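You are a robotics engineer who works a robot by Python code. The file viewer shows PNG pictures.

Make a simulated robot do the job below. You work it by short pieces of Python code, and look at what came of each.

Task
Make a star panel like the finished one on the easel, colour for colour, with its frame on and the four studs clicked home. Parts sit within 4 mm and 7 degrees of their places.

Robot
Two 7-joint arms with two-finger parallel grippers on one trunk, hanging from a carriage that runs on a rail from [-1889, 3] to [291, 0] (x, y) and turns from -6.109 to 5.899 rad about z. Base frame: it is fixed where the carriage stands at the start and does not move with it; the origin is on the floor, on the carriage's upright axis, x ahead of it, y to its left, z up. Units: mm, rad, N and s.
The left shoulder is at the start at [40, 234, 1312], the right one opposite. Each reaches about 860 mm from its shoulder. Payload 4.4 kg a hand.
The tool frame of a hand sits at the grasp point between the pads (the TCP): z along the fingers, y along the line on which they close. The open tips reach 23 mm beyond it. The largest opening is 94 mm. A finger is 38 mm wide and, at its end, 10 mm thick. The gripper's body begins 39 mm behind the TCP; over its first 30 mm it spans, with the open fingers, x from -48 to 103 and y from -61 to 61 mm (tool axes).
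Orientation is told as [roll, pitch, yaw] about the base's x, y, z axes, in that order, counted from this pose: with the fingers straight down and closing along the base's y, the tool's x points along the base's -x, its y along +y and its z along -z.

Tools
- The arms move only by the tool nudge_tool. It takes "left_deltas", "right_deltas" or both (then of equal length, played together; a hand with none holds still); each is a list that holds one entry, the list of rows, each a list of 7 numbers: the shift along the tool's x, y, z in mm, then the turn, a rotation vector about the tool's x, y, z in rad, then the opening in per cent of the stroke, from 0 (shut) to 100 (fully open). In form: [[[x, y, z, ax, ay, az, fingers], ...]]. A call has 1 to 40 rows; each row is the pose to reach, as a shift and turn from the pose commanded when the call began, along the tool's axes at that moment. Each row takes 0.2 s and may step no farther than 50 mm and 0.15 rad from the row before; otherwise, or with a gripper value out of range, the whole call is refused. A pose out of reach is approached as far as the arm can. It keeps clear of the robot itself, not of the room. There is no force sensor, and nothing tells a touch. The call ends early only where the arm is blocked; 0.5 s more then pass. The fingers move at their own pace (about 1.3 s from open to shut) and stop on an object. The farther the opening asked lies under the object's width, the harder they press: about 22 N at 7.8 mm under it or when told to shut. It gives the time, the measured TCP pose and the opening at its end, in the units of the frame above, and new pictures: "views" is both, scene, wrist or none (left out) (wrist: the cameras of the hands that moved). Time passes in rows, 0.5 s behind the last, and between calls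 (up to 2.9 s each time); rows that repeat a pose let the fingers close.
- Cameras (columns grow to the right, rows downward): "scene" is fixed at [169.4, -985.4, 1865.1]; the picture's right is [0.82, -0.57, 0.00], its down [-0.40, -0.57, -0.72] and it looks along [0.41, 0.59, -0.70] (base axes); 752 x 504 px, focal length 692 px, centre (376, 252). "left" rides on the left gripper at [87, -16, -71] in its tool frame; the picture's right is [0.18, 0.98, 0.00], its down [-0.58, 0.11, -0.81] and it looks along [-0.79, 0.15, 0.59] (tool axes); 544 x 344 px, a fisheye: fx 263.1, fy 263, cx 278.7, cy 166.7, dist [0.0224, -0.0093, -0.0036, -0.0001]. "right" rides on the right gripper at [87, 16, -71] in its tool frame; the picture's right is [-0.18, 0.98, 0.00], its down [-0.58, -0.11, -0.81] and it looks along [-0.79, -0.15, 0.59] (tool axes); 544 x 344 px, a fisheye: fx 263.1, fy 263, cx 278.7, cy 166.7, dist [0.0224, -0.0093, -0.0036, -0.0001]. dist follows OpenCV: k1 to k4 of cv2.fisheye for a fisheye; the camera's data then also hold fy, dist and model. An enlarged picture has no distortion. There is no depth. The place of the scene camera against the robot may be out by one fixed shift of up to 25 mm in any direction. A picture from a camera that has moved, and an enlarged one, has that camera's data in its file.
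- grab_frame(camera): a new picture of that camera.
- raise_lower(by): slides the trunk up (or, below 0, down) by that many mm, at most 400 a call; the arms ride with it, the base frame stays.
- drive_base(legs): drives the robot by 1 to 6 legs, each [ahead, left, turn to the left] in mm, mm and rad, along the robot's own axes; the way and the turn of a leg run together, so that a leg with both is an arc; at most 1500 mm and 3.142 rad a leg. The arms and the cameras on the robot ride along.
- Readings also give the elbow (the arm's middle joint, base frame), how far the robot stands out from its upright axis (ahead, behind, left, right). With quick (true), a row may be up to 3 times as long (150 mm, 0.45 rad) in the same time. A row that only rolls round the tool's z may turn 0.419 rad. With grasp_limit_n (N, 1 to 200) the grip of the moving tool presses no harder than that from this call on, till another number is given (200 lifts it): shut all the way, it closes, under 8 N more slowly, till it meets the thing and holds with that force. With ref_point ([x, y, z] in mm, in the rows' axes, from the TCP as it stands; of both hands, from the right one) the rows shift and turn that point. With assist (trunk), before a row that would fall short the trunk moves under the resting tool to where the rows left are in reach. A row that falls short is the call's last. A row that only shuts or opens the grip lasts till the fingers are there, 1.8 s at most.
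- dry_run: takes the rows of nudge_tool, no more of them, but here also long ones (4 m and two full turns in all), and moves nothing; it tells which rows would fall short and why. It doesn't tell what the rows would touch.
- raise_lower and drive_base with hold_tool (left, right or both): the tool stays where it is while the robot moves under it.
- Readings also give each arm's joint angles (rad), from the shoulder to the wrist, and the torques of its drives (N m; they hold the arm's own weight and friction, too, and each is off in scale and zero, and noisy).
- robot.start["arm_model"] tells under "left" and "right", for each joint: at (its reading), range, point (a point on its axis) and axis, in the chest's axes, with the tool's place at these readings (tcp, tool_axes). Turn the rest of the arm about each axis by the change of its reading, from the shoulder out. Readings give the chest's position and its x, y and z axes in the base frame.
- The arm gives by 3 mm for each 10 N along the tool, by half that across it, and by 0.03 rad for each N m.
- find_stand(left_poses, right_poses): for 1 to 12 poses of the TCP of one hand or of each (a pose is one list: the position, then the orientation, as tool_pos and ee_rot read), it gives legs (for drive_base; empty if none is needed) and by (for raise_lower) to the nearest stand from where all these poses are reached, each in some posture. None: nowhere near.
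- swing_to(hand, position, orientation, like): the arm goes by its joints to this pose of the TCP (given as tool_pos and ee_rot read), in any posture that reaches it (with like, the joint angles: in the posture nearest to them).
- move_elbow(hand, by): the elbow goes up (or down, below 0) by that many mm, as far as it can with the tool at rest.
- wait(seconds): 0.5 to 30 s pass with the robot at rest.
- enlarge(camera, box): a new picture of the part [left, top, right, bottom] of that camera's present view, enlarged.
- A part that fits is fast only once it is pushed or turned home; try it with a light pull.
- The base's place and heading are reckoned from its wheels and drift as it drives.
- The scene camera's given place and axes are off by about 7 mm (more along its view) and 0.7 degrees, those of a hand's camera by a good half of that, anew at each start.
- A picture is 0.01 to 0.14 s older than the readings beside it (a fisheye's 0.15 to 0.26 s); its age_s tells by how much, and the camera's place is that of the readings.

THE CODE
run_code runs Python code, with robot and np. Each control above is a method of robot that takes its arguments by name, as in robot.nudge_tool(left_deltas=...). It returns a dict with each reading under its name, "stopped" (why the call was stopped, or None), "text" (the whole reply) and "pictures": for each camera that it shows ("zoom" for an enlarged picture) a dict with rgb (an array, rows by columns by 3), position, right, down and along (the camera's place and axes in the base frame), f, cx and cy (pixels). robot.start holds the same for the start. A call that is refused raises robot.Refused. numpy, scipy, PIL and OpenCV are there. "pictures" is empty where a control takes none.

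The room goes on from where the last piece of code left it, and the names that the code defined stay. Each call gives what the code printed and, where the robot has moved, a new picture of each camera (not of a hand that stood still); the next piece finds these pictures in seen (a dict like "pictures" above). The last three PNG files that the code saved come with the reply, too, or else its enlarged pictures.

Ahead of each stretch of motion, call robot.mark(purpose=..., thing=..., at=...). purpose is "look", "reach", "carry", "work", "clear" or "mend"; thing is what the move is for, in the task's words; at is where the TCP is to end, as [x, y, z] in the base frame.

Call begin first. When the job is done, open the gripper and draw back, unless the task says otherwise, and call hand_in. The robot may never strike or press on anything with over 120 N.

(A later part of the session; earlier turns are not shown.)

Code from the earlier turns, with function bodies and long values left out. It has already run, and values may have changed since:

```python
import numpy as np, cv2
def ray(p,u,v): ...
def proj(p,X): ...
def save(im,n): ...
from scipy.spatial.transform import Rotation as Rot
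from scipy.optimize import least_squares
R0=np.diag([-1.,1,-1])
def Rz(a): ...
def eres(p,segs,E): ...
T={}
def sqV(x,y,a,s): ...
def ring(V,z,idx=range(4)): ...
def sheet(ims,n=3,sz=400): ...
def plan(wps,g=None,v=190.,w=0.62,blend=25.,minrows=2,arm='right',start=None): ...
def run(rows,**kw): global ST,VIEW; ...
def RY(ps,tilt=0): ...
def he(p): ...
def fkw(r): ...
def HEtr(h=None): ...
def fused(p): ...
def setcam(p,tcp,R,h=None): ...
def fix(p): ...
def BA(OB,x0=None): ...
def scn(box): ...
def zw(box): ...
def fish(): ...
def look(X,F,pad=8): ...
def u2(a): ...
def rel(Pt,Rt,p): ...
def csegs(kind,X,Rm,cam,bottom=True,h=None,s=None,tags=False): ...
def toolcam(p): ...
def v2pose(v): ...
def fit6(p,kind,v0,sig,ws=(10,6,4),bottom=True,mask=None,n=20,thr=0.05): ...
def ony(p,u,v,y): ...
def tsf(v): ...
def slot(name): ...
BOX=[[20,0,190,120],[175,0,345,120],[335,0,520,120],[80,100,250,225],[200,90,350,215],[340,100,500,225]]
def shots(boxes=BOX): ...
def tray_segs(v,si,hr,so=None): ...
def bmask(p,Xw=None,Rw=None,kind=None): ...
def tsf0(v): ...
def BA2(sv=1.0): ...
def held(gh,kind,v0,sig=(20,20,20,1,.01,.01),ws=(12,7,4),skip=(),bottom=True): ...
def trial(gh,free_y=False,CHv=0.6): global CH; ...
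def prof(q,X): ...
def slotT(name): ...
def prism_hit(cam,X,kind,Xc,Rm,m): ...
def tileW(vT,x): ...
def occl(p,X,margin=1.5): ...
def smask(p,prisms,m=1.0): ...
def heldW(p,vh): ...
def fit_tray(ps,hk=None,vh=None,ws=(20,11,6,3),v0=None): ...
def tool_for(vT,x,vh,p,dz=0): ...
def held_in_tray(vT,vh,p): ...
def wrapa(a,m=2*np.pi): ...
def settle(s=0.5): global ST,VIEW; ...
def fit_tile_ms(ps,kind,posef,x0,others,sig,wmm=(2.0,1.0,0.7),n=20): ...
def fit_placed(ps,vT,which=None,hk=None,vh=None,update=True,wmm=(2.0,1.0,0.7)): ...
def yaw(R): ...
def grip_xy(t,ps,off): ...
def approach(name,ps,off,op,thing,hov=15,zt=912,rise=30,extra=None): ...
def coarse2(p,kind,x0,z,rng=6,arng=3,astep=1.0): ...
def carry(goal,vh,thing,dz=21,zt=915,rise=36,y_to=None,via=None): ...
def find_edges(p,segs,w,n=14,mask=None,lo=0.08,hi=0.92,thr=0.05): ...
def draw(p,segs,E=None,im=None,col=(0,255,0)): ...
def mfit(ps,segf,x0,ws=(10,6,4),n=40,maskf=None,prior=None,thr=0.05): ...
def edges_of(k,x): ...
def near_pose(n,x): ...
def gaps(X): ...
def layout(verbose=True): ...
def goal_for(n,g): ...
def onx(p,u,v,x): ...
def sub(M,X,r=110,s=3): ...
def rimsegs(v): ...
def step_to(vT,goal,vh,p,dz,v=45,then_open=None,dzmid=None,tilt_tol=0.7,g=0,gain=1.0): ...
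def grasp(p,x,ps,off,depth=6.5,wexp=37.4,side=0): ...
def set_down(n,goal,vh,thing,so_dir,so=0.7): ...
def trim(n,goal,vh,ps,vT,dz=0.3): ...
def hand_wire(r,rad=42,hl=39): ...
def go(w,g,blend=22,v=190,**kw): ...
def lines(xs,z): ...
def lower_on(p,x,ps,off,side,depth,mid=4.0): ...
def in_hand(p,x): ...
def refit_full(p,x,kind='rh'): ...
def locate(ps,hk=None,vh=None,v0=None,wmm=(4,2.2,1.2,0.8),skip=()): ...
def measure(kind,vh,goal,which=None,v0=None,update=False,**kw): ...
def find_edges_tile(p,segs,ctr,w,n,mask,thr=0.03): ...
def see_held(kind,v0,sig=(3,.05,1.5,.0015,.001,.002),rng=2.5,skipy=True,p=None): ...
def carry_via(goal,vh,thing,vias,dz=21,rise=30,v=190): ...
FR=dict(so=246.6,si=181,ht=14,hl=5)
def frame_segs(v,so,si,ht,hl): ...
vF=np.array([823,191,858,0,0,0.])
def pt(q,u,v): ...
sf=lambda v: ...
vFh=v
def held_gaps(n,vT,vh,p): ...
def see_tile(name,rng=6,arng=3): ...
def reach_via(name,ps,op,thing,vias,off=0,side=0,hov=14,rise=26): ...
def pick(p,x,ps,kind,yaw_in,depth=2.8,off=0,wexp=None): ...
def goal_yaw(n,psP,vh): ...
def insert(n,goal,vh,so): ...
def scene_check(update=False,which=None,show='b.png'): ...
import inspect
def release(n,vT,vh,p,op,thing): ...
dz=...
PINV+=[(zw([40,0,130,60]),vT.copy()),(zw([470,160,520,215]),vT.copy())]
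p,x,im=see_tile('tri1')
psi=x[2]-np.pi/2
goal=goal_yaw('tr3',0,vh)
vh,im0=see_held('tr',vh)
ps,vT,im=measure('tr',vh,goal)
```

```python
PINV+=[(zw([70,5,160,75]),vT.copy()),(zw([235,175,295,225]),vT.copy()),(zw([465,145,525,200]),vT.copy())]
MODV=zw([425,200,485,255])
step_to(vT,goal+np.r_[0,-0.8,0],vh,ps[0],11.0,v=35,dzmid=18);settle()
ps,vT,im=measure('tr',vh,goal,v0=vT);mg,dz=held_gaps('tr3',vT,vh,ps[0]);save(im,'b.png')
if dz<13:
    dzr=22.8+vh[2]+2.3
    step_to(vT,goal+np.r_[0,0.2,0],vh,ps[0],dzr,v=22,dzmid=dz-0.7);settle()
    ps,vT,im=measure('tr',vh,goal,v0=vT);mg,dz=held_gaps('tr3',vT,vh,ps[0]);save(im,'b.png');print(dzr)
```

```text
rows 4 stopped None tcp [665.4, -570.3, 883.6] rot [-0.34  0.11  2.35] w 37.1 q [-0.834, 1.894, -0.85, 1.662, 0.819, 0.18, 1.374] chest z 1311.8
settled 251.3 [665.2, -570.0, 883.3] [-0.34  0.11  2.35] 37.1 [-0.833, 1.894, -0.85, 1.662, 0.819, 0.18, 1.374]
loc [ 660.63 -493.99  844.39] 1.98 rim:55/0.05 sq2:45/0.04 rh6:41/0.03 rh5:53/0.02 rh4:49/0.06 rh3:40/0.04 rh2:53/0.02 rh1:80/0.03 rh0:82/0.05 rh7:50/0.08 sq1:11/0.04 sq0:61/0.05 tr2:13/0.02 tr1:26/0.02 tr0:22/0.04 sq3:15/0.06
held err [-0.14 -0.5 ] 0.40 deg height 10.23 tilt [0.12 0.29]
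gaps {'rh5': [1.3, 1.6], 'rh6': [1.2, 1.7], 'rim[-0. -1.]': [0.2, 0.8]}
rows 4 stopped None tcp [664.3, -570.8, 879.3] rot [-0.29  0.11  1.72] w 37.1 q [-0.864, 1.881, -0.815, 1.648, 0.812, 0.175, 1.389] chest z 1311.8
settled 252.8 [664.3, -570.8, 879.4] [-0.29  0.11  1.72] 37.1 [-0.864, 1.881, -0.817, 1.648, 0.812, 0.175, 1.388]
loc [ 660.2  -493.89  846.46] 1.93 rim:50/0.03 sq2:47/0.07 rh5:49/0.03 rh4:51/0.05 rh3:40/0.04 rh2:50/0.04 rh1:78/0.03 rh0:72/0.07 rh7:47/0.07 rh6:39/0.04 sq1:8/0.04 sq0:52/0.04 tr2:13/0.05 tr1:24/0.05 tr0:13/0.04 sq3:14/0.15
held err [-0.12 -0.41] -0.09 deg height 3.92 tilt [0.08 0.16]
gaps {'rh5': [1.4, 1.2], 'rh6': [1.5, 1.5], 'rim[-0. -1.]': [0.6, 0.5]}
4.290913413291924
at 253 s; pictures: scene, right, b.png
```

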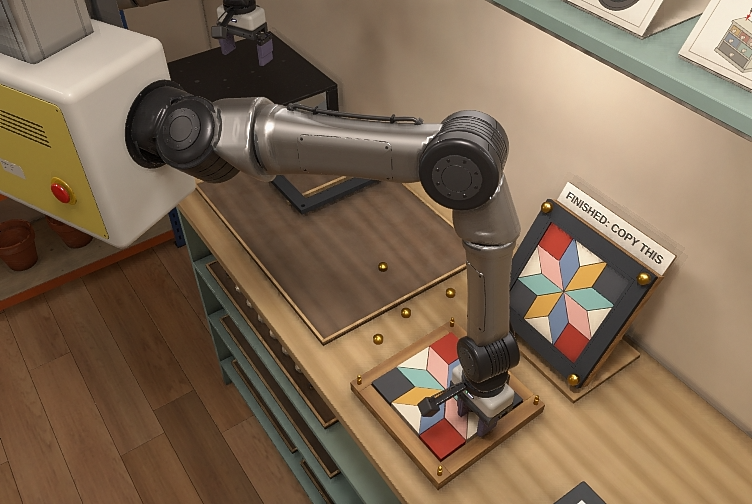

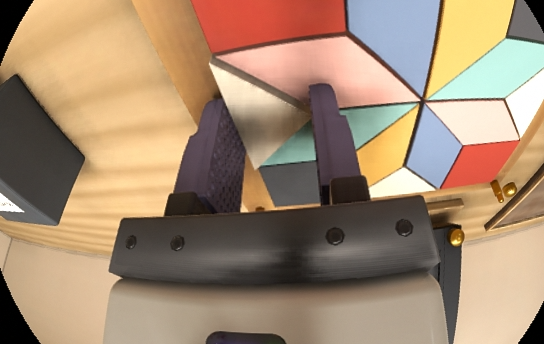

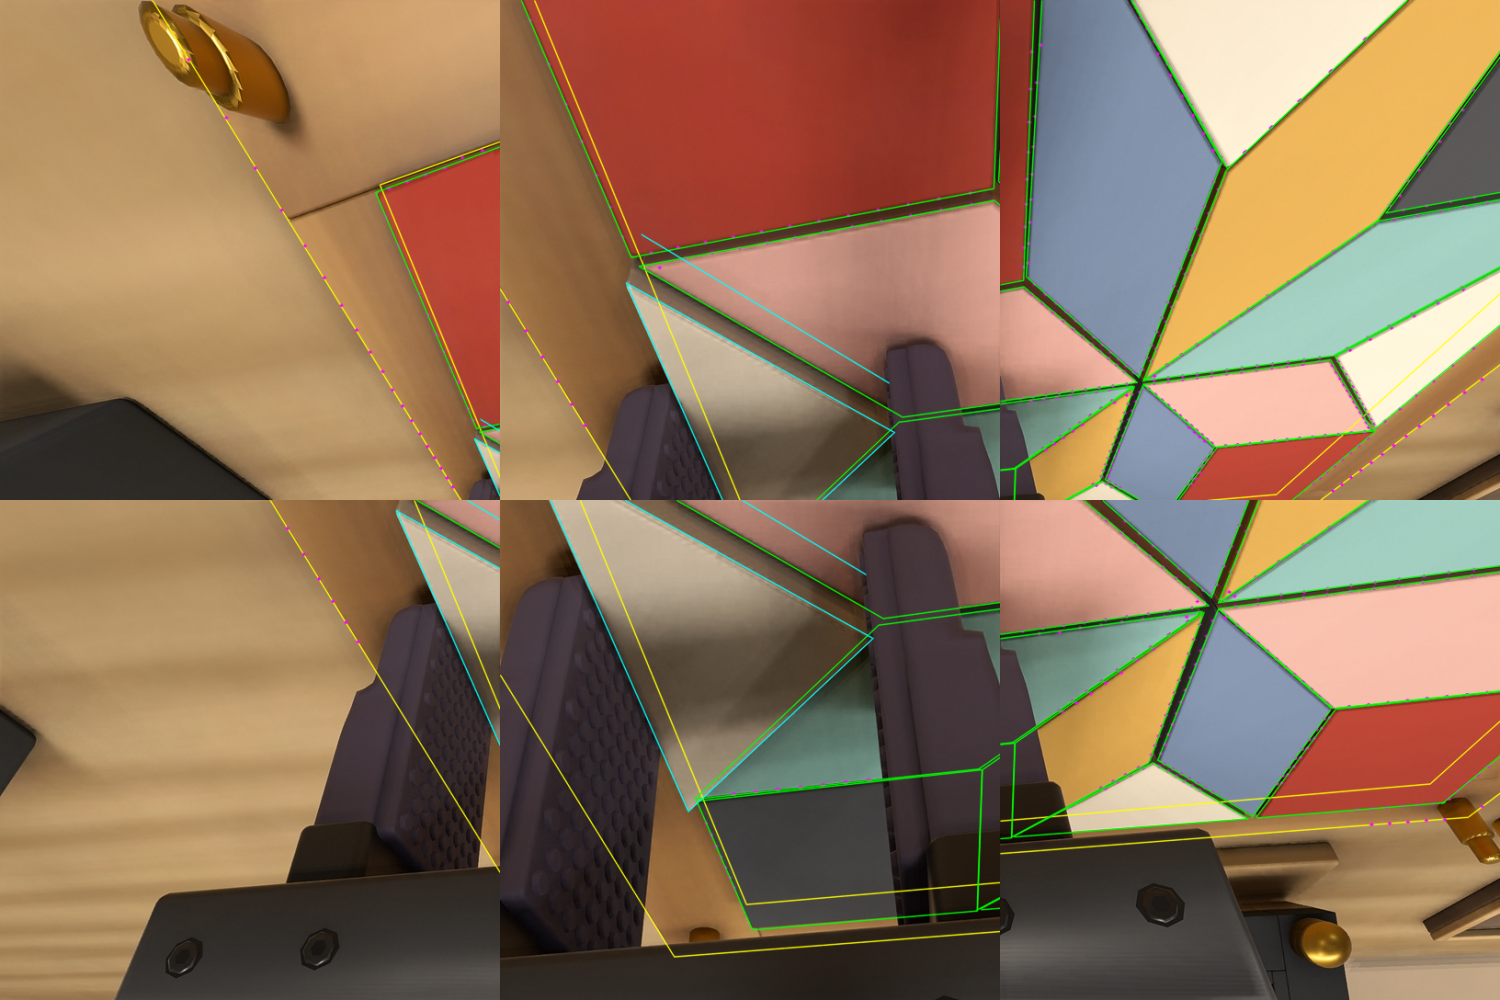

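```python
PINV+=[(zw([40,0,130,60]),vT.copy()),(zw([470,160,525,215]),vT.copy())]
release('tr3',vT,vh,ps[0],48,'cream triangle tile')
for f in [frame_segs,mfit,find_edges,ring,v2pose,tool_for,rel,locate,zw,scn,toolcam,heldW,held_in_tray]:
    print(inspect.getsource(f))
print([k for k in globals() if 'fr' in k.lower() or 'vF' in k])
L=robot.grab_frame(camera='left')['pictures']['left'];save(cv2.resize(L['rgb'],None,fx=2,fy=2,interpolation=cv2.INTER_CUBIC),'a.png')
```

```text
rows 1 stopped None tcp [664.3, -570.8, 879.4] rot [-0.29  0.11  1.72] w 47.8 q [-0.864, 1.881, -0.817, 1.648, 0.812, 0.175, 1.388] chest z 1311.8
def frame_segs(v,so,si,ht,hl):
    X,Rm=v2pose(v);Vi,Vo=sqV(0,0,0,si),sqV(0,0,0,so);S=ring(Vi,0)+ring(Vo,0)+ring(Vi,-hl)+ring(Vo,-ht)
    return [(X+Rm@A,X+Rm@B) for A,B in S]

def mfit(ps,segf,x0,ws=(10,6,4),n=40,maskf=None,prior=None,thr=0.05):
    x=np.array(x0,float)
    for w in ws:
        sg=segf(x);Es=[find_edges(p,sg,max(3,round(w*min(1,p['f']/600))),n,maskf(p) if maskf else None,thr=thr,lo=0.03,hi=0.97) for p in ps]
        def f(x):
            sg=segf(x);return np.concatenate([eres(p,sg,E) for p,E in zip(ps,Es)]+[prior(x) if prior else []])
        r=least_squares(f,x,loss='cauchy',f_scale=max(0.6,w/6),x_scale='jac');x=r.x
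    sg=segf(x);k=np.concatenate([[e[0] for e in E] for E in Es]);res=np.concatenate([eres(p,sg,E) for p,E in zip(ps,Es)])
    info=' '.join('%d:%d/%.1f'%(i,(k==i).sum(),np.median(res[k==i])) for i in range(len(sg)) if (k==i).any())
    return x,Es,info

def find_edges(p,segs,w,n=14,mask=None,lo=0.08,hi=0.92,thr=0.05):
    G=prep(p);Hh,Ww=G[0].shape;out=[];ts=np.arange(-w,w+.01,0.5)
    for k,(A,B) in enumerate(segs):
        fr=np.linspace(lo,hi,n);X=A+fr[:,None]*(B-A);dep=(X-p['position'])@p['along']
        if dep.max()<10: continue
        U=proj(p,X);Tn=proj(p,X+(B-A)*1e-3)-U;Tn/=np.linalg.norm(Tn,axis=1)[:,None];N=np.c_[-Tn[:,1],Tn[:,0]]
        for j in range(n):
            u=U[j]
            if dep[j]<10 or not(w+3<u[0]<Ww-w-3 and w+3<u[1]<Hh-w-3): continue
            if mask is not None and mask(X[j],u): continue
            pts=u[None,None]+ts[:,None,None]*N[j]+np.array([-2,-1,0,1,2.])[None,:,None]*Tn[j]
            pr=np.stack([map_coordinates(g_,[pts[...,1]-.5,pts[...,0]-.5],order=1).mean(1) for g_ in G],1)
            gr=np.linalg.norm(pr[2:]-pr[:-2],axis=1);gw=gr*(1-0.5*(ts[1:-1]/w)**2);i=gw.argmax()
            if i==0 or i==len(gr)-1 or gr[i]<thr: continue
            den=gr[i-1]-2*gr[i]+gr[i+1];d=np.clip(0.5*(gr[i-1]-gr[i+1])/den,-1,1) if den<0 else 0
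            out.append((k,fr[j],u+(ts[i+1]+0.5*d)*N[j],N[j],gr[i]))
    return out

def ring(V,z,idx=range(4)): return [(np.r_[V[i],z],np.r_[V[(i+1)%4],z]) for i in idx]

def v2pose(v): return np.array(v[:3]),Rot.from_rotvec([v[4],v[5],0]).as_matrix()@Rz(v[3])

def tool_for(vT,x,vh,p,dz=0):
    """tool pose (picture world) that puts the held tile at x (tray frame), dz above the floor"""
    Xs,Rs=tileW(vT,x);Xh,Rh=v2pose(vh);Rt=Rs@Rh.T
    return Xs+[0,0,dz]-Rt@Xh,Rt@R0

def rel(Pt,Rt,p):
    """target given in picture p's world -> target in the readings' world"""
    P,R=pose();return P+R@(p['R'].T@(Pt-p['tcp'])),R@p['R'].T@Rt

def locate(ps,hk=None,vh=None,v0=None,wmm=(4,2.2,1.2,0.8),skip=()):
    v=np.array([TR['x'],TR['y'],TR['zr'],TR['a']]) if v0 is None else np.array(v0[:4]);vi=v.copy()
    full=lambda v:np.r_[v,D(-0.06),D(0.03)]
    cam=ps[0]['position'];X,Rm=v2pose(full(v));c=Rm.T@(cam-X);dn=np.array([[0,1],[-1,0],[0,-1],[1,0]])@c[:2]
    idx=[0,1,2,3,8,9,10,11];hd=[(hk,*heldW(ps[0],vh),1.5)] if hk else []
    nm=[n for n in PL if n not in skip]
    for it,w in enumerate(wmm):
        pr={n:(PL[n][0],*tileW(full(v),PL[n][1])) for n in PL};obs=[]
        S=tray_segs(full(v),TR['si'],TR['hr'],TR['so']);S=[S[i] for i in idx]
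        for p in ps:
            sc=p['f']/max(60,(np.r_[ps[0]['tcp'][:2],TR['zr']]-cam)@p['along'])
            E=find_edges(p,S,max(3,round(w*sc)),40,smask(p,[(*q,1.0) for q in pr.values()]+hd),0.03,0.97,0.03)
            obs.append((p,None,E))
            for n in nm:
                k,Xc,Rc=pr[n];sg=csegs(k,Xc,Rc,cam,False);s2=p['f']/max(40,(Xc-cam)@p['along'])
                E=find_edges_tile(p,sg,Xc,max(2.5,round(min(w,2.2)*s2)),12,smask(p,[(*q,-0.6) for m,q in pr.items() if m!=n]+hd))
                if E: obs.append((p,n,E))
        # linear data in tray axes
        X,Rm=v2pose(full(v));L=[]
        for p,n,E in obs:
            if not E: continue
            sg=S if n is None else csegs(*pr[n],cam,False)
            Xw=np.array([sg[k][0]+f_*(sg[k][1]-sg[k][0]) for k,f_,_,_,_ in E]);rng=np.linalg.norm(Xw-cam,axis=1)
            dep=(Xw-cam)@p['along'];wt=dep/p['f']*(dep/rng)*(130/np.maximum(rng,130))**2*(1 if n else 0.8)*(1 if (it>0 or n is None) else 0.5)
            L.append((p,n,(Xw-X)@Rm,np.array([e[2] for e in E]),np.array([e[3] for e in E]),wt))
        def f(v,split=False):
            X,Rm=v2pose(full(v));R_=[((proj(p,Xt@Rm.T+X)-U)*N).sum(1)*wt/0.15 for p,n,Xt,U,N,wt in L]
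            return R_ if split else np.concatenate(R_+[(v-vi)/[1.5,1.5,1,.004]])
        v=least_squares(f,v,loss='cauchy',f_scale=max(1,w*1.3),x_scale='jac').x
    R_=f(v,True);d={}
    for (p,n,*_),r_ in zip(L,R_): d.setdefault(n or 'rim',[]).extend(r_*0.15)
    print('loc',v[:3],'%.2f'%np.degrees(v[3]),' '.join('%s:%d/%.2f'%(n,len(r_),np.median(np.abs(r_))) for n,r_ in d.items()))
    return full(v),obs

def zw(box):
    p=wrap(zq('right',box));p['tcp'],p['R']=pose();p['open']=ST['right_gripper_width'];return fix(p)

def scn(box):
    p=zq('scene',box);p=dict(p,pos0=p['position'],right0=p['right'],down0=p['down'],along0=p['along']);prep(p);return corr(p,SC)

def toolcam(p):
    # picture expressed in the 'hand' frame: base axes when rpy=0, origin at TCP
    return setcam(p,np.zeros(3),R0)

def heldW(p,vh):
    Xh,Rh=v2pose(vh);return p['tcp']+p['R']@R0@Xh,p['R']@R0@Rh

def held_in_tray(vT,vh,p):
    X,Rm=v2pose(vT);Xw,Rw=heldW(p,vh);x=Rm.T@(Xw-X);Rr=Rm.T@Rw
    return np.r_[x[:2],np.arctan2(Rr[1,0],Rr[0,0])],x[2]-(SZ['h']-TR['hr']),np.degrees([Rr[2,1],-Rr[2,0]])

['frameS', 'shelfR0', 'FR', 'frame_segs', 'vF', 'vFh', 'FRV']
at 254 s; pictures: scene, right, a.png
```

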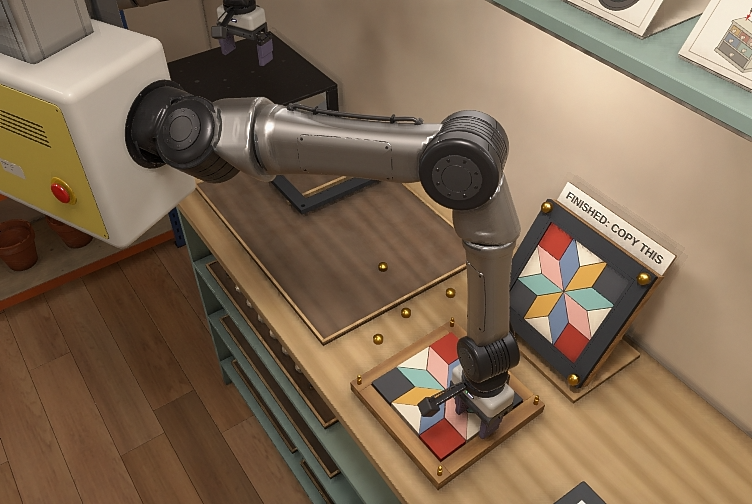

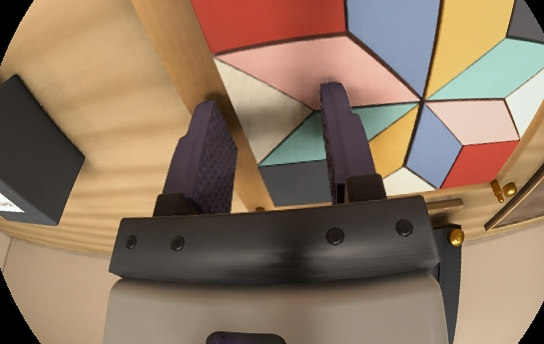

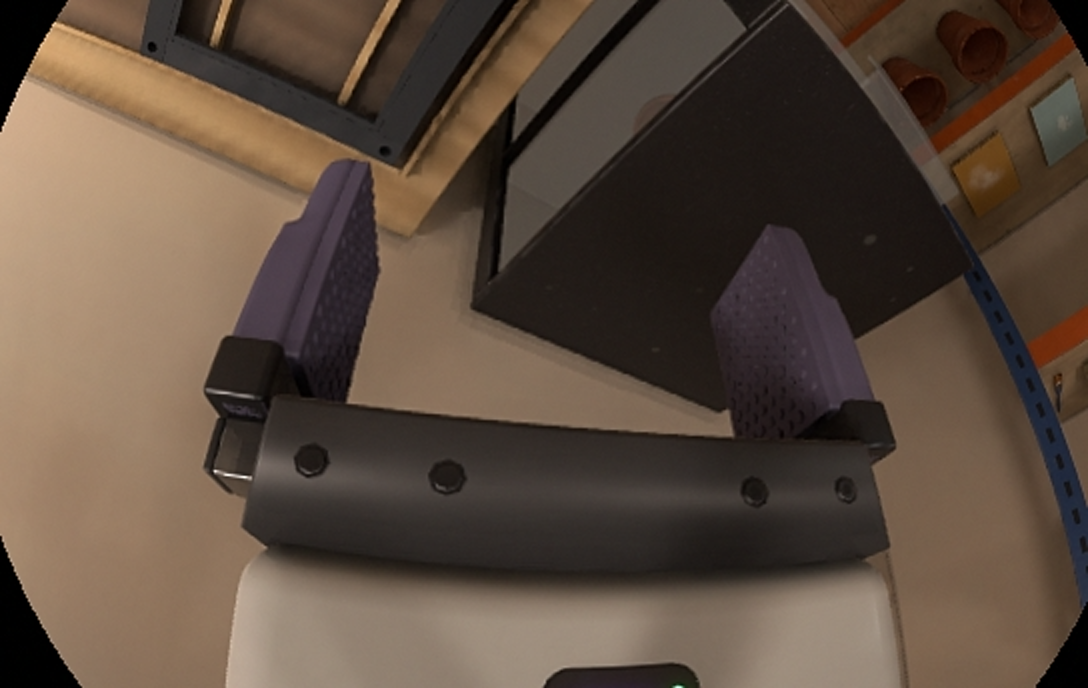

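```python
print(FR,vF,vFh)
T['frame']=dict(k='fr',x=821.,y=197-107.,a=0.,z=854.7)
reach_via('frame',0.,48,'frame',[[680,-330,922],[770,-40,915]])
vTS=scene_check(update=True,show='c.png')
ps=shots();save(sheet([p['rgb'] for p in ps],3,500),'b.png')
```

```text
{'so': 246.6, 'si': 181, 'ht': 14, 'hl': 5} [823. 191. 858.   0.   0.   0.] [820.48 198.46 853.83  -0.   178.81  13.05   4.48]
rows 22 stopped None tcp [821.3, 88.5, 891.6] rot [0.06 0.17 0.17] w 47.8 q [0.597, 0.354, -0.778, 1.515, 0.654, -1.726, 1.138] chest z 1311.8
settled 258.9 [820.9, 88.7, 891.7] [0.06 0.06 0.17] 47.8 [0.597, 0.356, -0.778, 1.517, 0.653, -1.724, 1.138]
scene tray [ 661.28 -495.64  843.42] 1.88 1:66/0.2 2:53/0.0 6:51/0.0 7:53/0.2 8:65/0.3
  rh4 off slot [-1.1  -0.15] -0.51 deg | moved [ 0.01 -0.02]
  rh3 off slot [0.75 0.36] -0.18 deg | moved [-0.   -0.02]
  rh2 off slot [ 0.27 -0.44] -0.41 deg | moved [-0.   -0.02]
  rh1 off slot [ 0.76 -0.05] -0.22 deg | moved [ 0.   -0.02]
  rh0 off slot [0.01 0.4 ] -0.39 deg | moved [-0.01 -0.02]
  rh7 off slot [ 0.4  -0.78] 0.26 deg | moved [ 0.   -0.02]
  rh6 off slot [ 0.69 -0.52] -0.01 deg | moved [-0.01  0.06]
  rh5 off slot [0.51 0.5 ] 0.26 deg | moved [-0.03  0.33]
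  sq1 off slot [-0.06  0.14] -0.29 deg | moved [-0.   -0.02]
  sq2 off slot [0.01 0.09] 0.27 deg | moved [ 0.   -0.02]
  sq0 off slot [0.32 0.48] -0.05 deg | moved [ 0.   -0.02]
  sq3 off slot [0.31 0.36] 0.32 deg | moved [ 0.   -0.02]
  tr2 off slot [1.49 1.19] -0.24 deg | moved [ 0.   -0.02]
  tr1 off slot [ 0.34 -0.49] -0.49 deg | moved [-0.   -0.02]
  tr0 off slot [ 0.06 -0.36] -0.56 deg | moved [-0.   -0.01]
  tr3 off slot [-0.15  0.51] 0.50 deg | moved [-0.3   1.17]
at 259 s; pictures: scene, right, c.png, b.png
```

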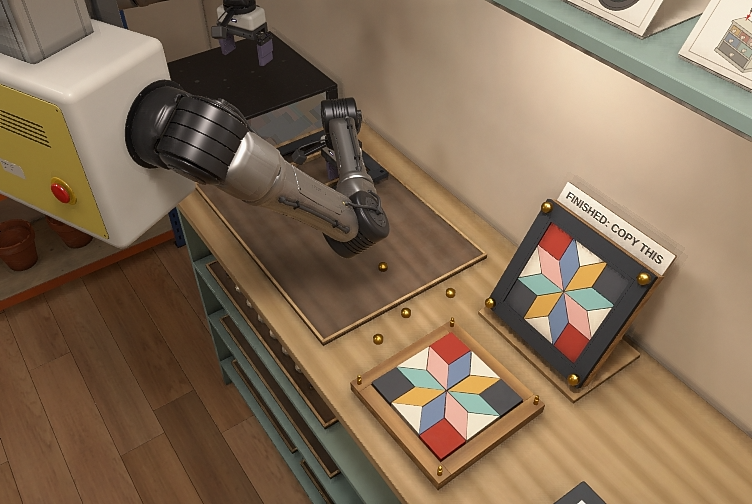

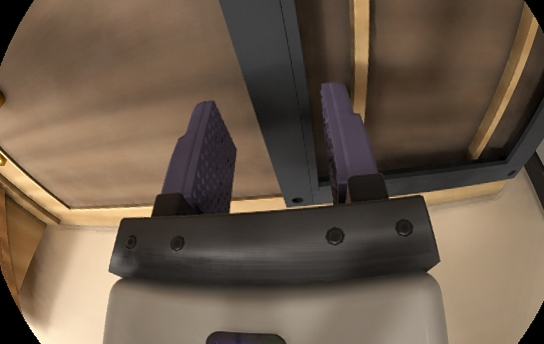

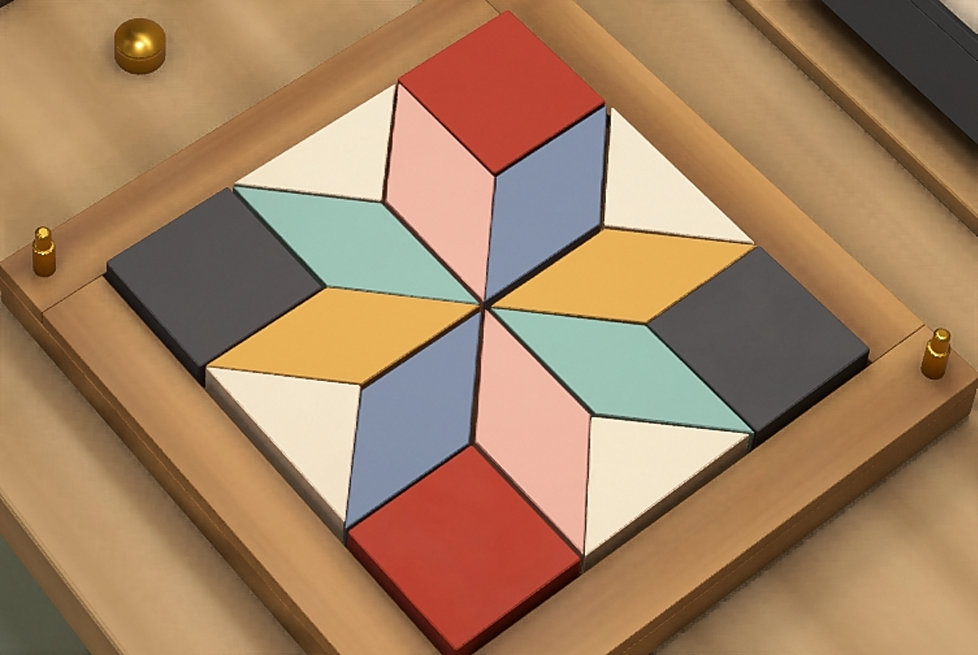

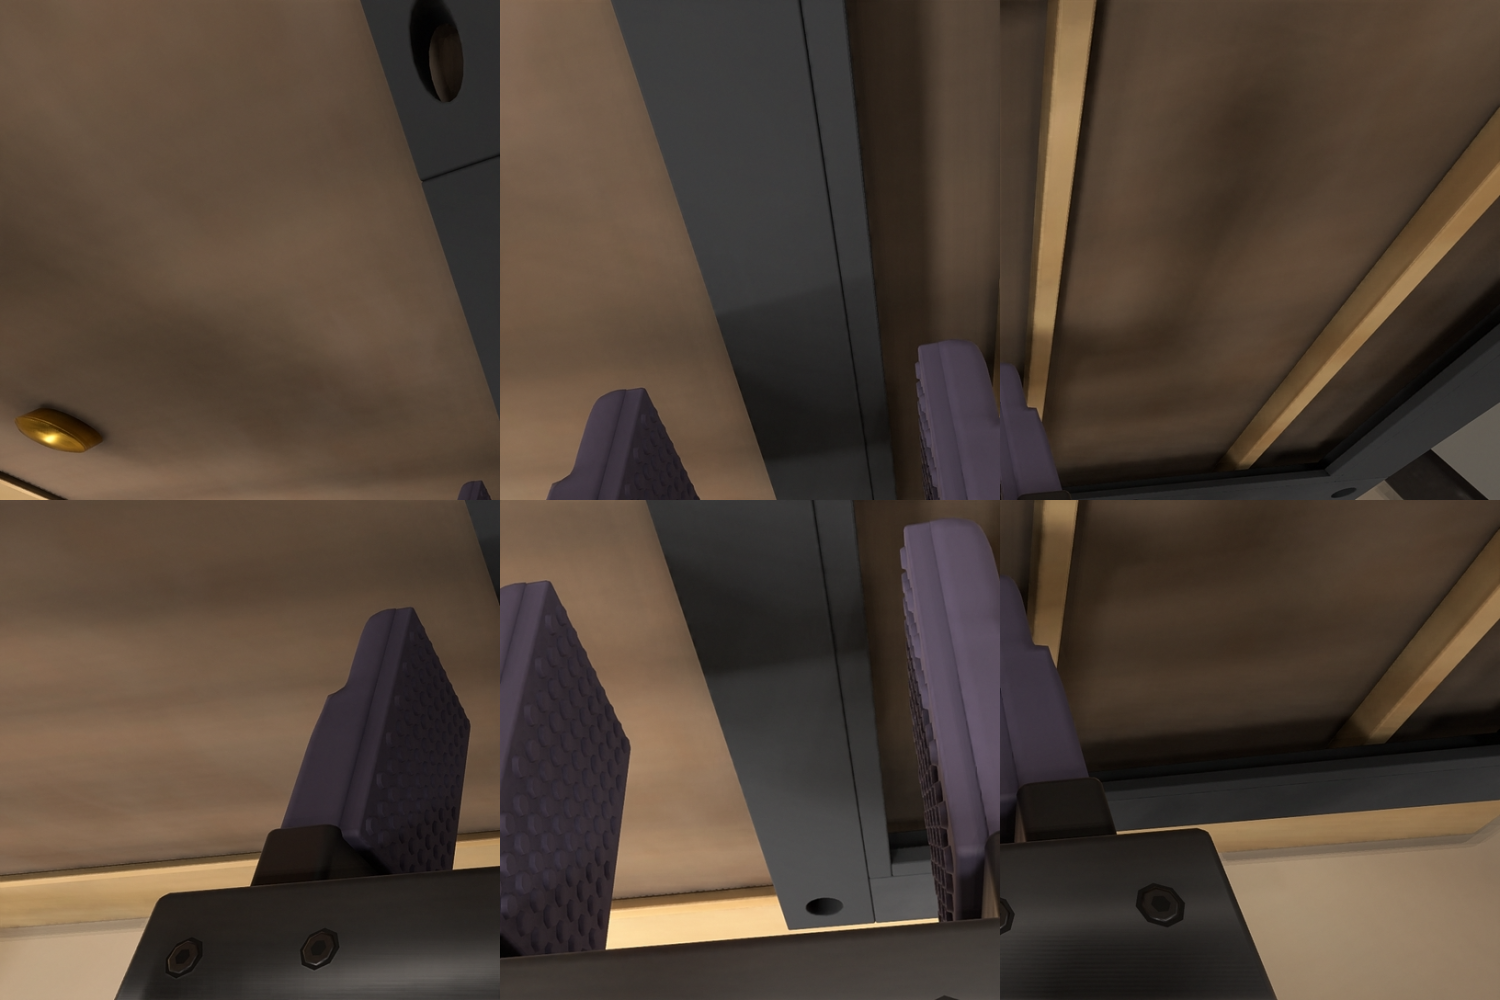

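```python
def circ(c,r,n=20):
    a=np.arange(n+1)*2*np.pi/n;r=r/np.cos(np.pi/n);P_=np.c_[c[0]+r*np.cos(a),c[1]+r*np.sin(a),np.full(n+1,c[2])];return list(zip(P_[:-1],P_[1:]))
HS=110.7
def fsegs(v,so,si,hs=HS,rh=5.5):
    X,Rm=v2pose(v);S=ring(sqV(0,0,0,si),0)+ring(sqV(0,0,0,so),0)
    for c in [(1,1),(-1,1),(-1,-1),(1,-1)]: S+=circ([c[0]*hs,c[1]*hs,0],rh)
    return [(X+Rm@A,X+Rm@B) for A,B in S]
def fshots():
    return [zw(b) for b in ([60,0,260,120],[190,0,340,120],[240,100,340,215],[370,140,480,215],[470,70,544,200],[480,150,535,195],[275,180,320,215])]
pf=fshots()
v0=np.array([821,197,854.7,0,0,0])
save(sheet([draw(q,fsegs(v0,245,183),im=np.clip(q['rgb']*1.6,0,255).astype(np.uint8)) for q in pf],4,450),'b.png')
```

```text
at 259 s; pictures: b.png
```

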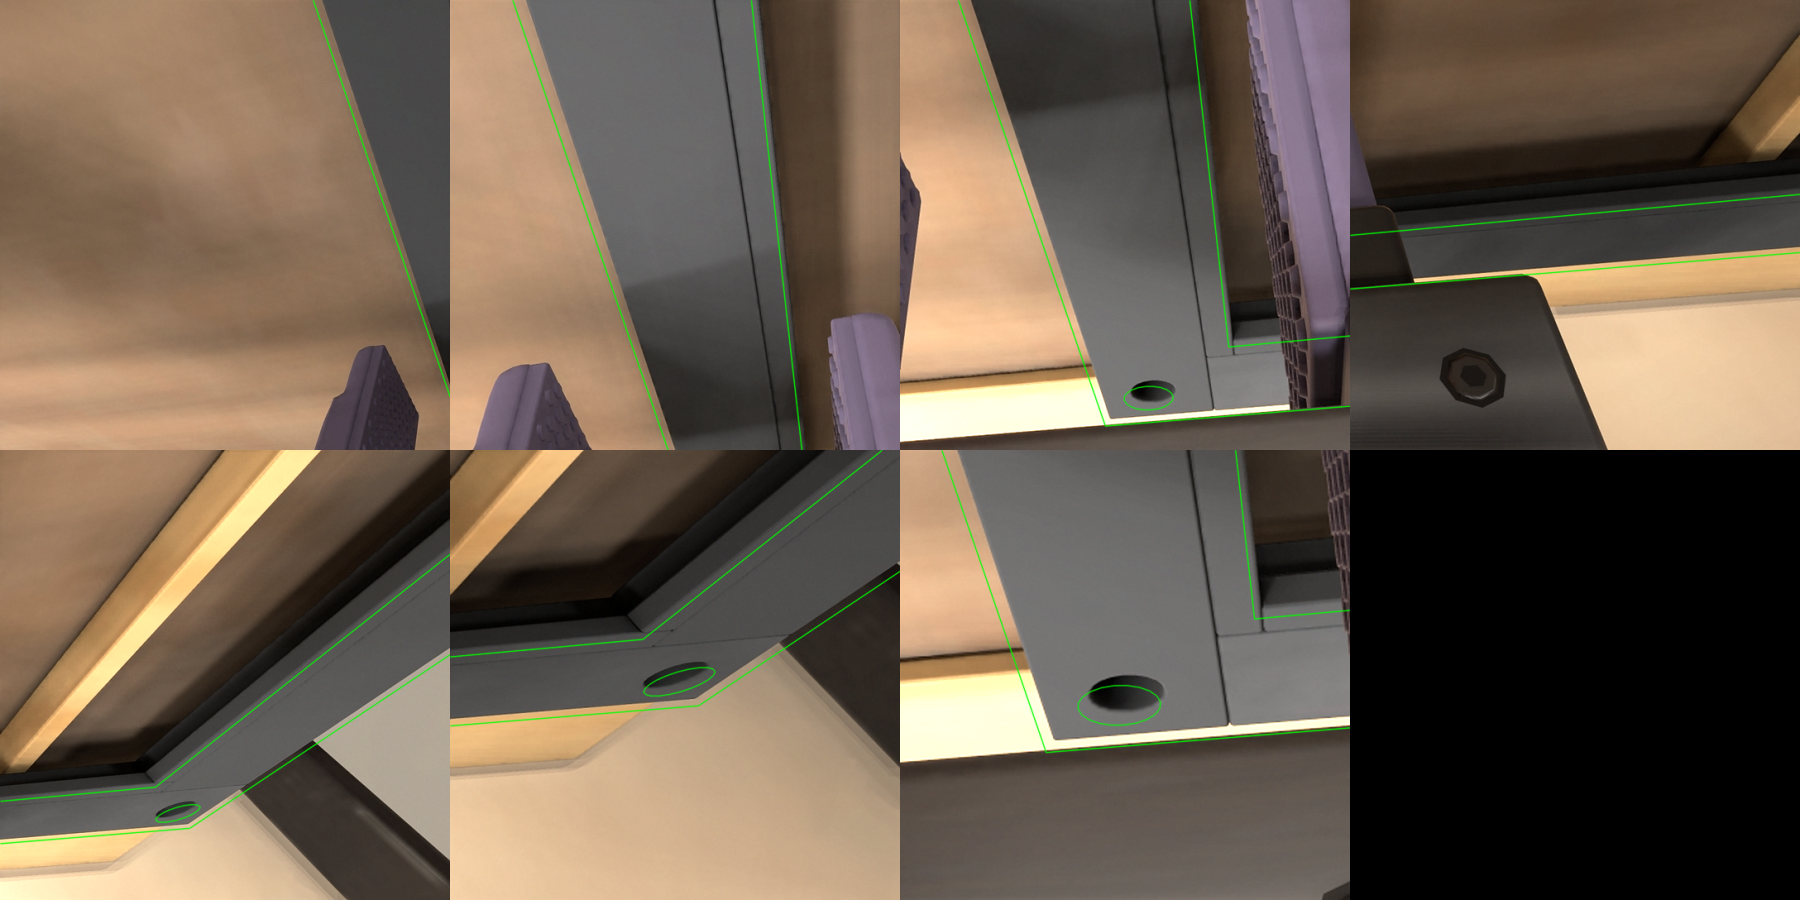

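```python
print(BOX)
def holeW(v,c,hs=HS): X,Rm=v2pose(v);return X+Rm@np.array([c[0]*hs,c[1]*hs,0.])
ob=[(ps[0],(-1,-1),(476.5,51)),(pf[5],(1,1),(272,273)),(pf[6],(1,-1),(274.4,292.6))]
r=least_squares(lambda v:np.concatenate([(proj(q,holeW(np.r_[v,0,0],c)[None])[0]-u)/q['f']*np.linalg.norm(holeW(np.r_[v,0,0],c)-q['position']) for q,c,u in ob]),v0[:4]);print(r.x,r.fun)
def ffit(pp,v0,so,si,hs=HS,rh=5.5,free=False,wmm=(1.5,0.9,0.6),tilt=0.01,use=None,mask=None,zsig=5):
    x=np.r_[v0,so,si,rh];x0=x.copy();sig=np.r_[5,5,zsig,.02,tilt,tilt,([3,3,1] if free else [1e-3]*3)]
    sf=lambda x:fsegs(x[:6],x[6],x[7],hs,x[8])
    for w in wmm:
        S=sf(x);L=[]
        for q in pp:
            mk=(lambda X,u,q=q:occl(q,X)[0] or (mask(q,X) if mask else False));E=[]
            for i in range(8):
                if use is not None and i not in use: continue
                for f0,f1 in((0,.25),(.25,.5),(.5,.75),(.75,1)):
                    A,B=S[i];A_,B_=A+f0*(B-A),A+f1*(B-A);M_=(A_+B_)/2;rg=np.linalg.norm(M_-q['position'])
                    t_=(B-A)/np.linalg.norm(B-A);sc=q['f']/rg*np.clip(abs(np.cross(t_,(M_-q['position'])/rg)[2])*0+abs((M_-q['position'])[2])/rg*1.3,0.4,1)
                    E+=[(i,f0+e[1]*(f1-f0),*e[2:]) for e in find_edges(q,[(A_,B_)],max(3,round(w*sc)),10,mk,0.05,0.95,0.04)]
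            for h in range(4):
                Sh=S[8+20*h:28+20*h];M_=Sh[0][0];rg=np.linalg.norm(M_-q['position']);sc=q['f']/rg*0.6
                E+=[(8+20*h+e[0],*e[1:]) for e in find_edges(q,Sh,max(3,round(w*sc)),1,mk,0.5,0.5,0.04)]
            if E:
                Xw=np.array([S[k][0]+f_*(S[k][1]-S[k][0]) for k,f_,*_ in E]);dep=(Xw-q['position'])@q['along'];rg=np.linalg.norm(Xw-q['position'],axis=1)
                L.append((q,E,dep/q['f']*(dep/rg)*(130/np.maximum(rg,130))))
        def f(x,split=False):
            S=sf(x);R_=[eres(q,S,E)*wt/0.12 for q,E,wt in L];return R_ if split else np.concatenate(R_+[(x-x0)/sig])
        x=least_squares(f,x,loss='cauchy',f_scale=max(1,w*1.3),x_scale='jac').x
    d={}
    for (q,E,wt),r_ in zip(L,f(x,True)):
        for e,rr in zip(E,r_): d.setdefault(e[0] if e[0]<8 else 'h%d'%((e[0]-8)//20),[]).append(rr*.12)
    print('frame',x[:3],np.degrees(x[3:6]),x[6:],' '.join('%s:%d/%.2f'%(k,len(v_),np.median(v_)) for k,v_ in d.items()))
    Es={id(q):E for q,E,_ in L}
    return x,sheet([draw(q,sf(x),Es.get(id(q),[]),im=np.clip(q['rgb']*1.6,0,255).astype(np.uint8)) for q in pp],4,450)
pf=[ps[0]]+pf[1:]
xF,im=ffit(pf,np.r_[r.x,0,0],246,181,free=True,wmm=(2,1.2,0.8,0.6),tilt=0.003);save(im,'b.png')
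```

```text
[[20, 0, 190, 120], [175, 0, 345, 120], [335, 0, 520, 120], [80, 100, 250, 225], [200, 90, 350, 215], [340, 100, 500, 225]]
[821.23 198.31 852.74  -0.  ] [ 0.05  0.02  0.07  0.   -0.22 -0.04]
frame [821.4  198.1  852.54] [-0.04  0.02 -0.02] [245.06 183.44   5.01] 6:49/0.00 h2:17/-0.02 2:45/-0.00 3:40/0.00 7:21/-0.02 0:29/0.01 4:21/-0.03 h0:40/0.02
at 259 s; pictures: b.png
```

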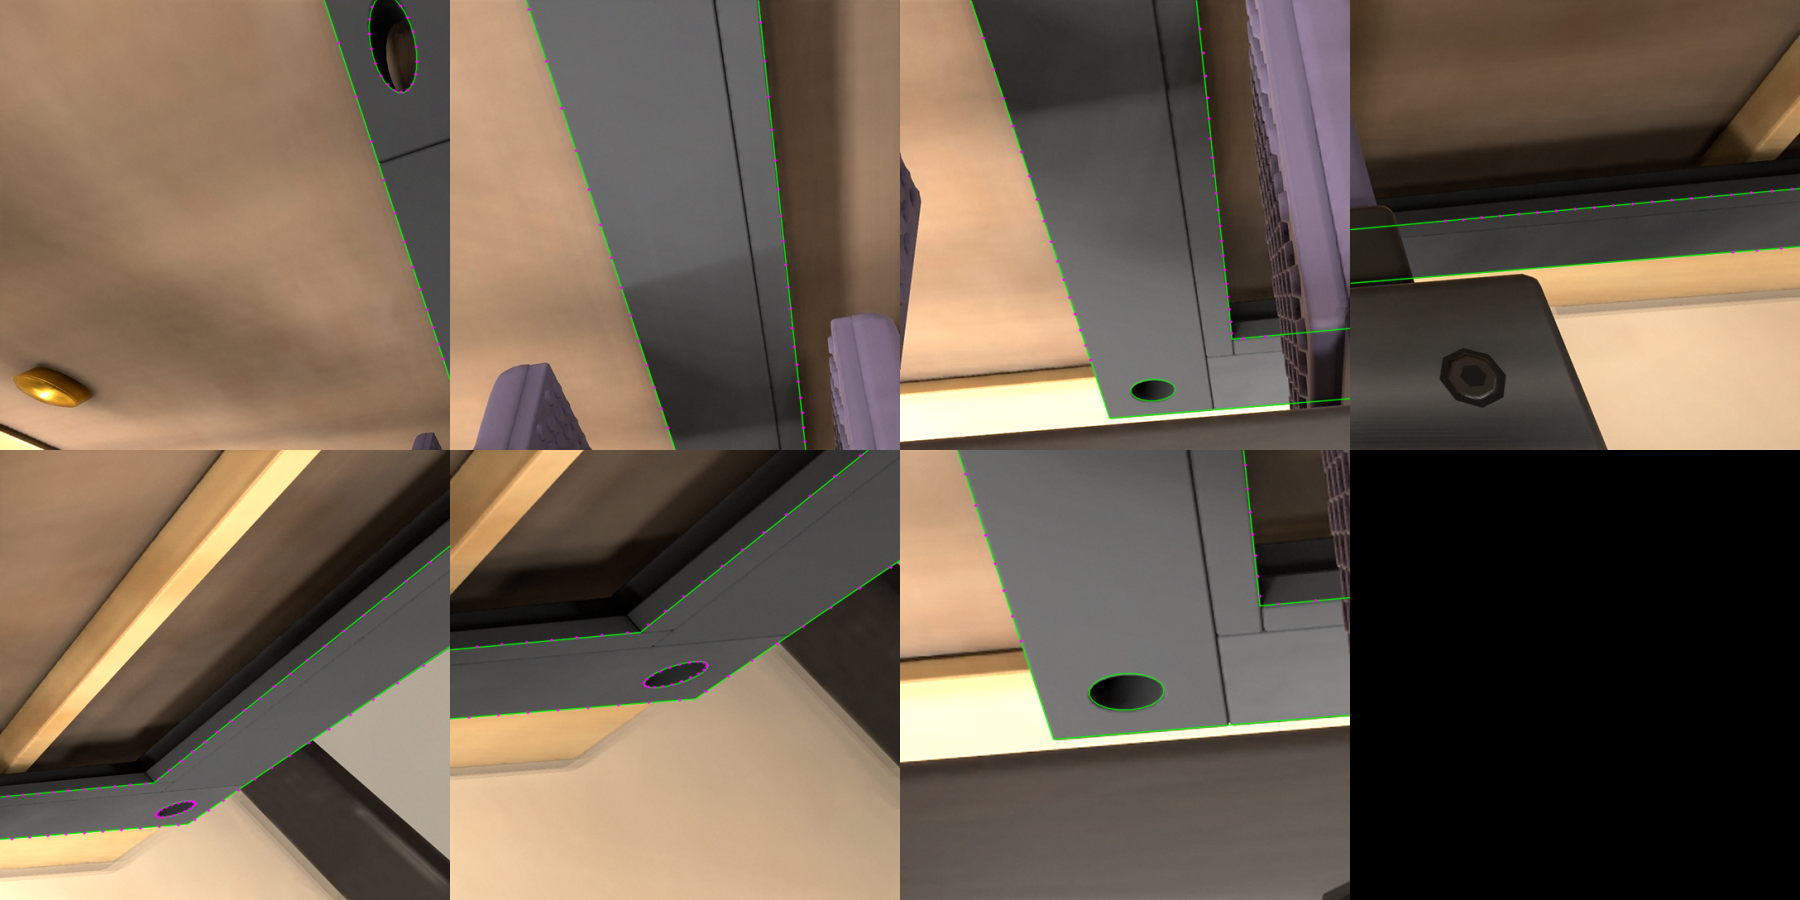

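```python
def cyl_sil(c,r,z0,z1,cam,Rm=np.eye(3),X=np.zeros(3),r1=None):
    cl=Rm.T@(cam-X);d=cl[:2]-c[:2];L=np.linalg.norm(d);a=np.arctan2(d[1],d[0]);b=np.arccos(r/L);r1=r1 or r
    return [(X+Rm@np.r_[c[:2]+r*u2(a+s*b),z0],X+Rm@np.r_[c[:2]+r1*u2(a+s*b),z1]) for s in(1,-1)]
def pin_segs(vT,c,h,r1,z1,r2,z2,cam,n=20):
    X,Rm=v2pose(vT);cc=np.array(c)*h
    S=cyl_sil(cc,r1,0,z1,cam,Rm,X)+cyl_sil(cc,r2,z1+1,z2,cam,Rm,X)
    for r_,z_ in((r1,0),(r1,z1),(r2,z2)): S+=[(X+Rm@A,X+Rm@B) for A,B in circ([*cc,z_],r_,n)]
    return S
CS=[(1,1),(-1,1),(-1,-1),(1,-1)]
def which_pin(q,vT):
    X,Rm=v2pose(vT);return min(CS,key=lambda c:np.arccos(np.clip(((lambda d:d/np.linalg.norm(d))(X+Rm@np.r_[np.array(c)*111,10]-q['position']))@(lambda d:d/np.linalg.norm(d))(ray(q,272,272)[1]),-1,1)))
ims=[draw(q,pin_segs(v_,which_pin(q,v_),111.,4,13,3,23,q['position']),im=q['rgb'].copy()) for q,v_ in PINV]
print([which_pin(q,v_) for q,v_ in PINV])
save(sheet(ims,4,480),'b.png')
```

```text
[(1, -1), (1, 1), (-1, 1), (1, -1), (-1, 1), (-1, -1), (1, -1), (1, 1), (-1, -1), (1, 1)]
at 259 s; pictures: b.png
```

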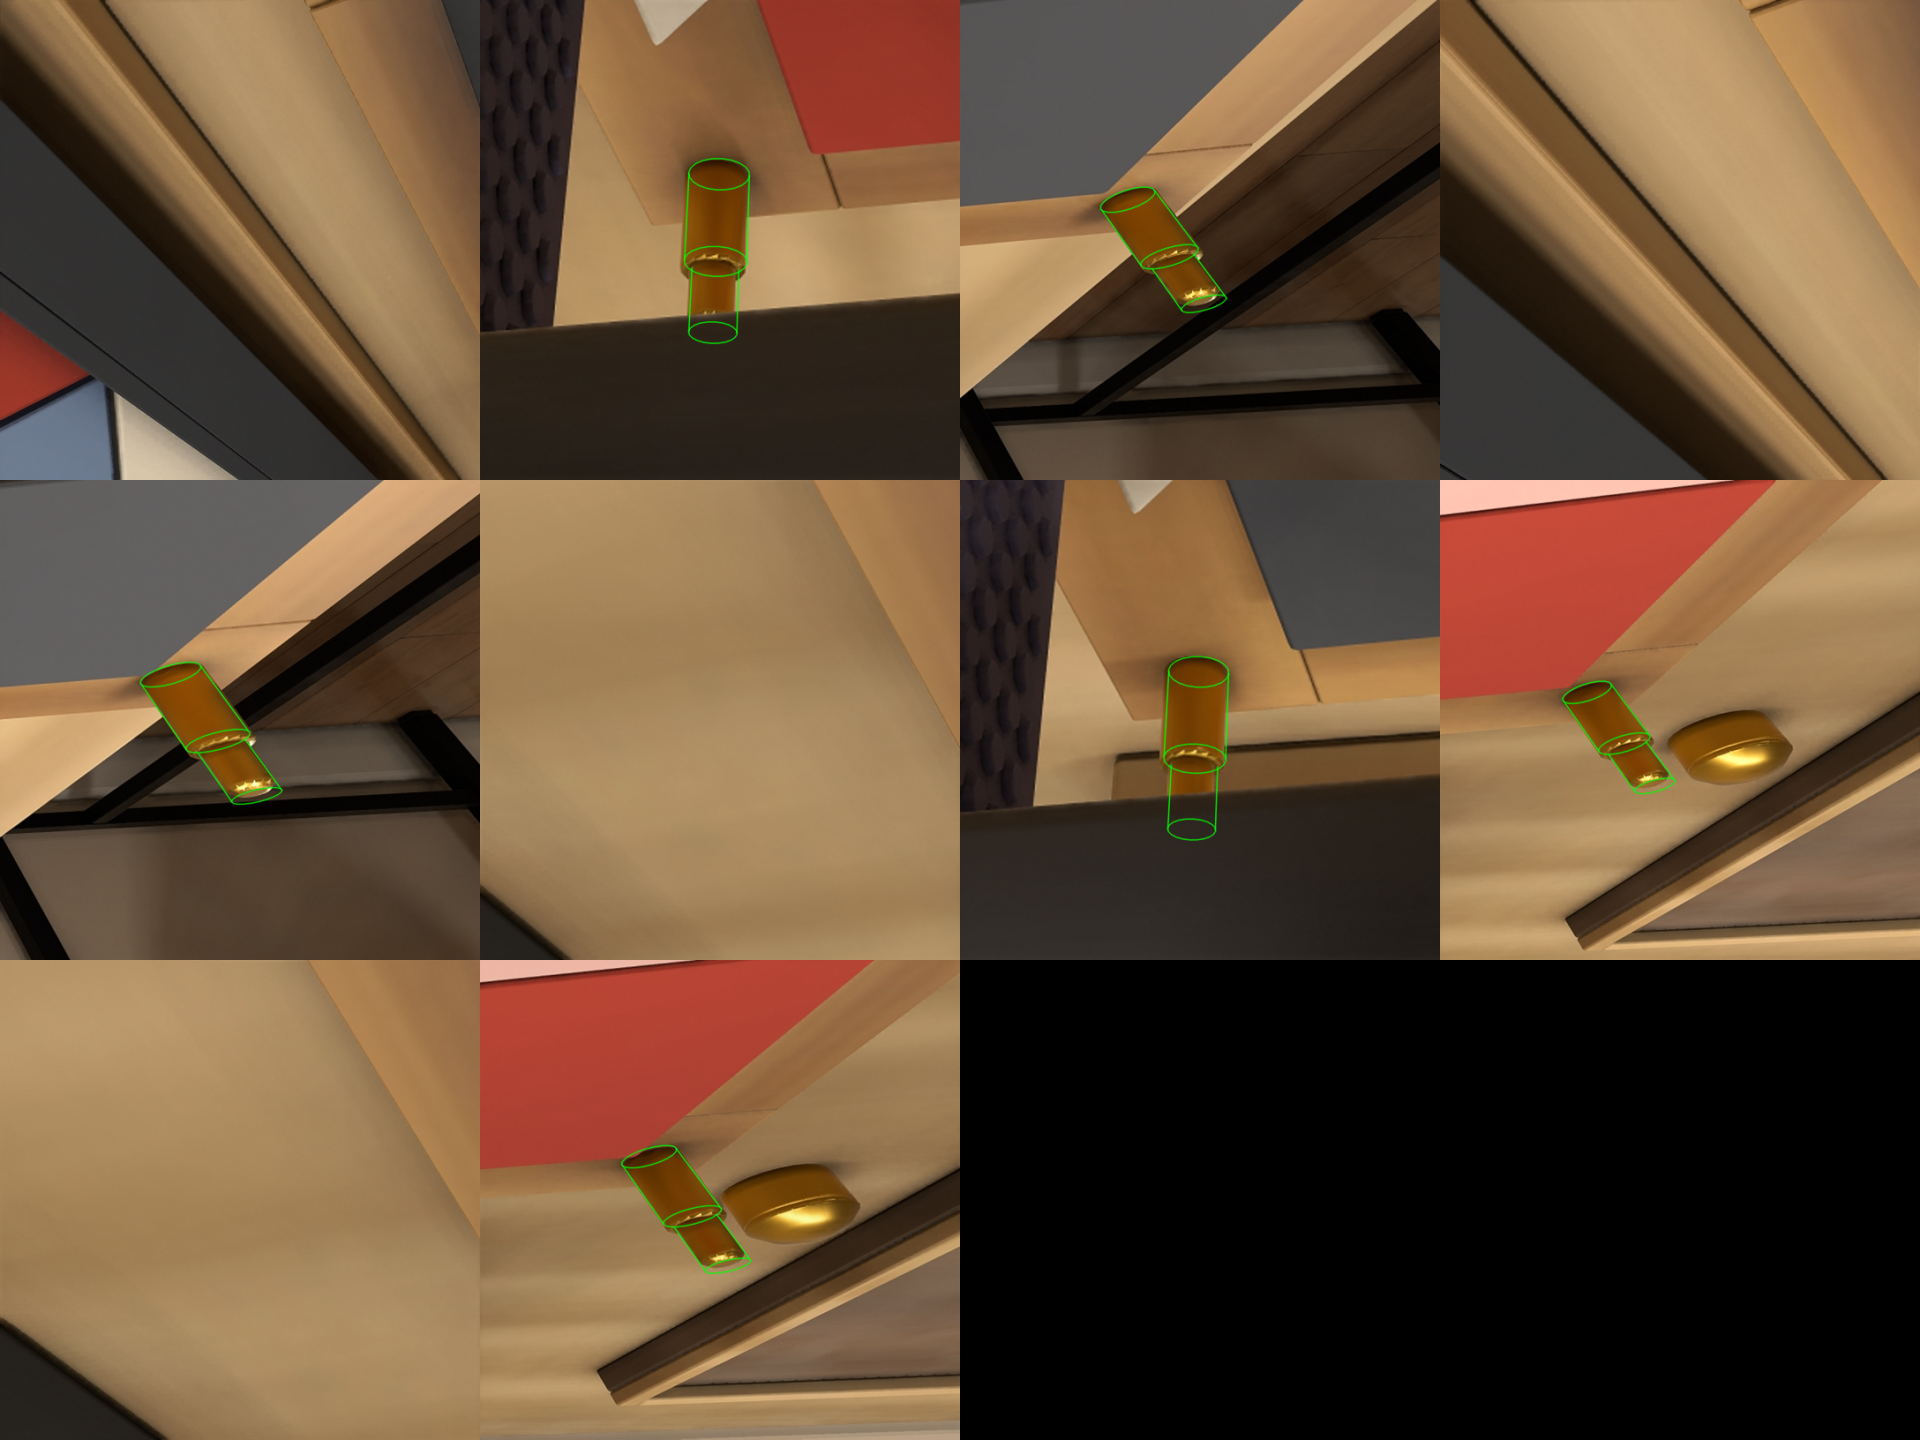

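```python
HS=111.3;PIN=dict(h=111.3,r1=4.15,z1=13.7,r2=3.0,z2=22.0)
xF,im=ffit(pf,xF[:6]+[0,0.5,-0.6,0,0,0],246.4,184.4,hs=HS,rh=5.04,free=True,wmm=(1.2,0.8,0.6),tilt=0.003)
FS=dict(so=xF[6],si=xF[7],hs=HS,rh=xF[8])
bar=(FS['so']+FS['si'])/4;print('bar',bar,(FS['so']-FS['si'])/2)
Xb=v2pose(xF[:6])[0]+v2pose(xF[:6])[1]@np.array([0,-bar,0])
robot.mark(purpose="reach",thing="frame",at=[float(Xb[0]),float(Xb[1]),float(Xb[2]+17)])
grasp(pf[1],np.r_[Xb[:2],xF[3],Xb[2]],xF[3],0,depth=5.6,wexp=30.3);settle()
def hshots():
    return [zw(b) for b in ([20,0,190,120],[190,0,340,120],[240,100,340,215],[370,140,480,215],[440,70,544,210],[480,150,544,215])]
ph=hshots()
xG,im=ffit(ph,xF[:6],**FS,wmm=(2.5,1.5,0.9,0.6));save(im,'b.png')
def to_hand(v,p):
    X,Rm=v2pose(v);Rh=p['R']@R0;Rr=Rh.T@Rm;a=np.arctan2(Rr[1,0],Rr[0,0]);t=Rot.from_matrix(Rr@Rz(-a)).as_rotvec();return np.r_[Rh.T@(X-p['tcp']),a,t[:2]]
def from_hand(vh,p):
    X,Rr=heldW(p,vh);a=np.arctan2(Rr[1,0],Rr[0,0]);t=Rot.from_matrix(Rr@Rz(-a)).as_rotvec();return np.r_[X,a,t[:2]]
vhF=to_hand(xG[:6],ph[0]);print(vhF[:3],np.degrees(vhF[3:]))
```

```text
frame [821.88 198.6  851.94] [-0.04  0.02 -0.02] [246.38 184.44   5.03] 6:49/0.00 h2:17/-0.02 2:45/0.00 3:40/0.00 7:21/-0.01 0:29/0.01 4:21/-0.03 h0:40/0.02
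bar 107.70605755518648 30.97274545846257
rows 5 stopped None tcp [821.1, 92.7, 869.8] rot [ 0.    0.06 -0.17] w 30.6 q [0.586, 0.333, -0.789, 1.452, 0.63, -1.672, 1.127] chest z 1311.8
settled 261.6 [821.1, 92.7, 869.8] [ 0.    0.06 -0.17] 30.5 [0.586, 0.333, -0.789, 1.452, 0.63, -1.672, 1.127]
frame [821.96 200.51 852.59] [-0.09  0.06  0.02] [246.38 184.44   5.03] 6:28/-0.01 h2:9/-0.02 2:9/0.01 3:23/0.02 7:22/-0.01 0:25/0.01 4:18/-0.03 h0:40/0.02
[  0.77 107.4  -17.39] [ 0.12  0.04 -0.07]
at 262 s; pictures: scene, right, b.png
```

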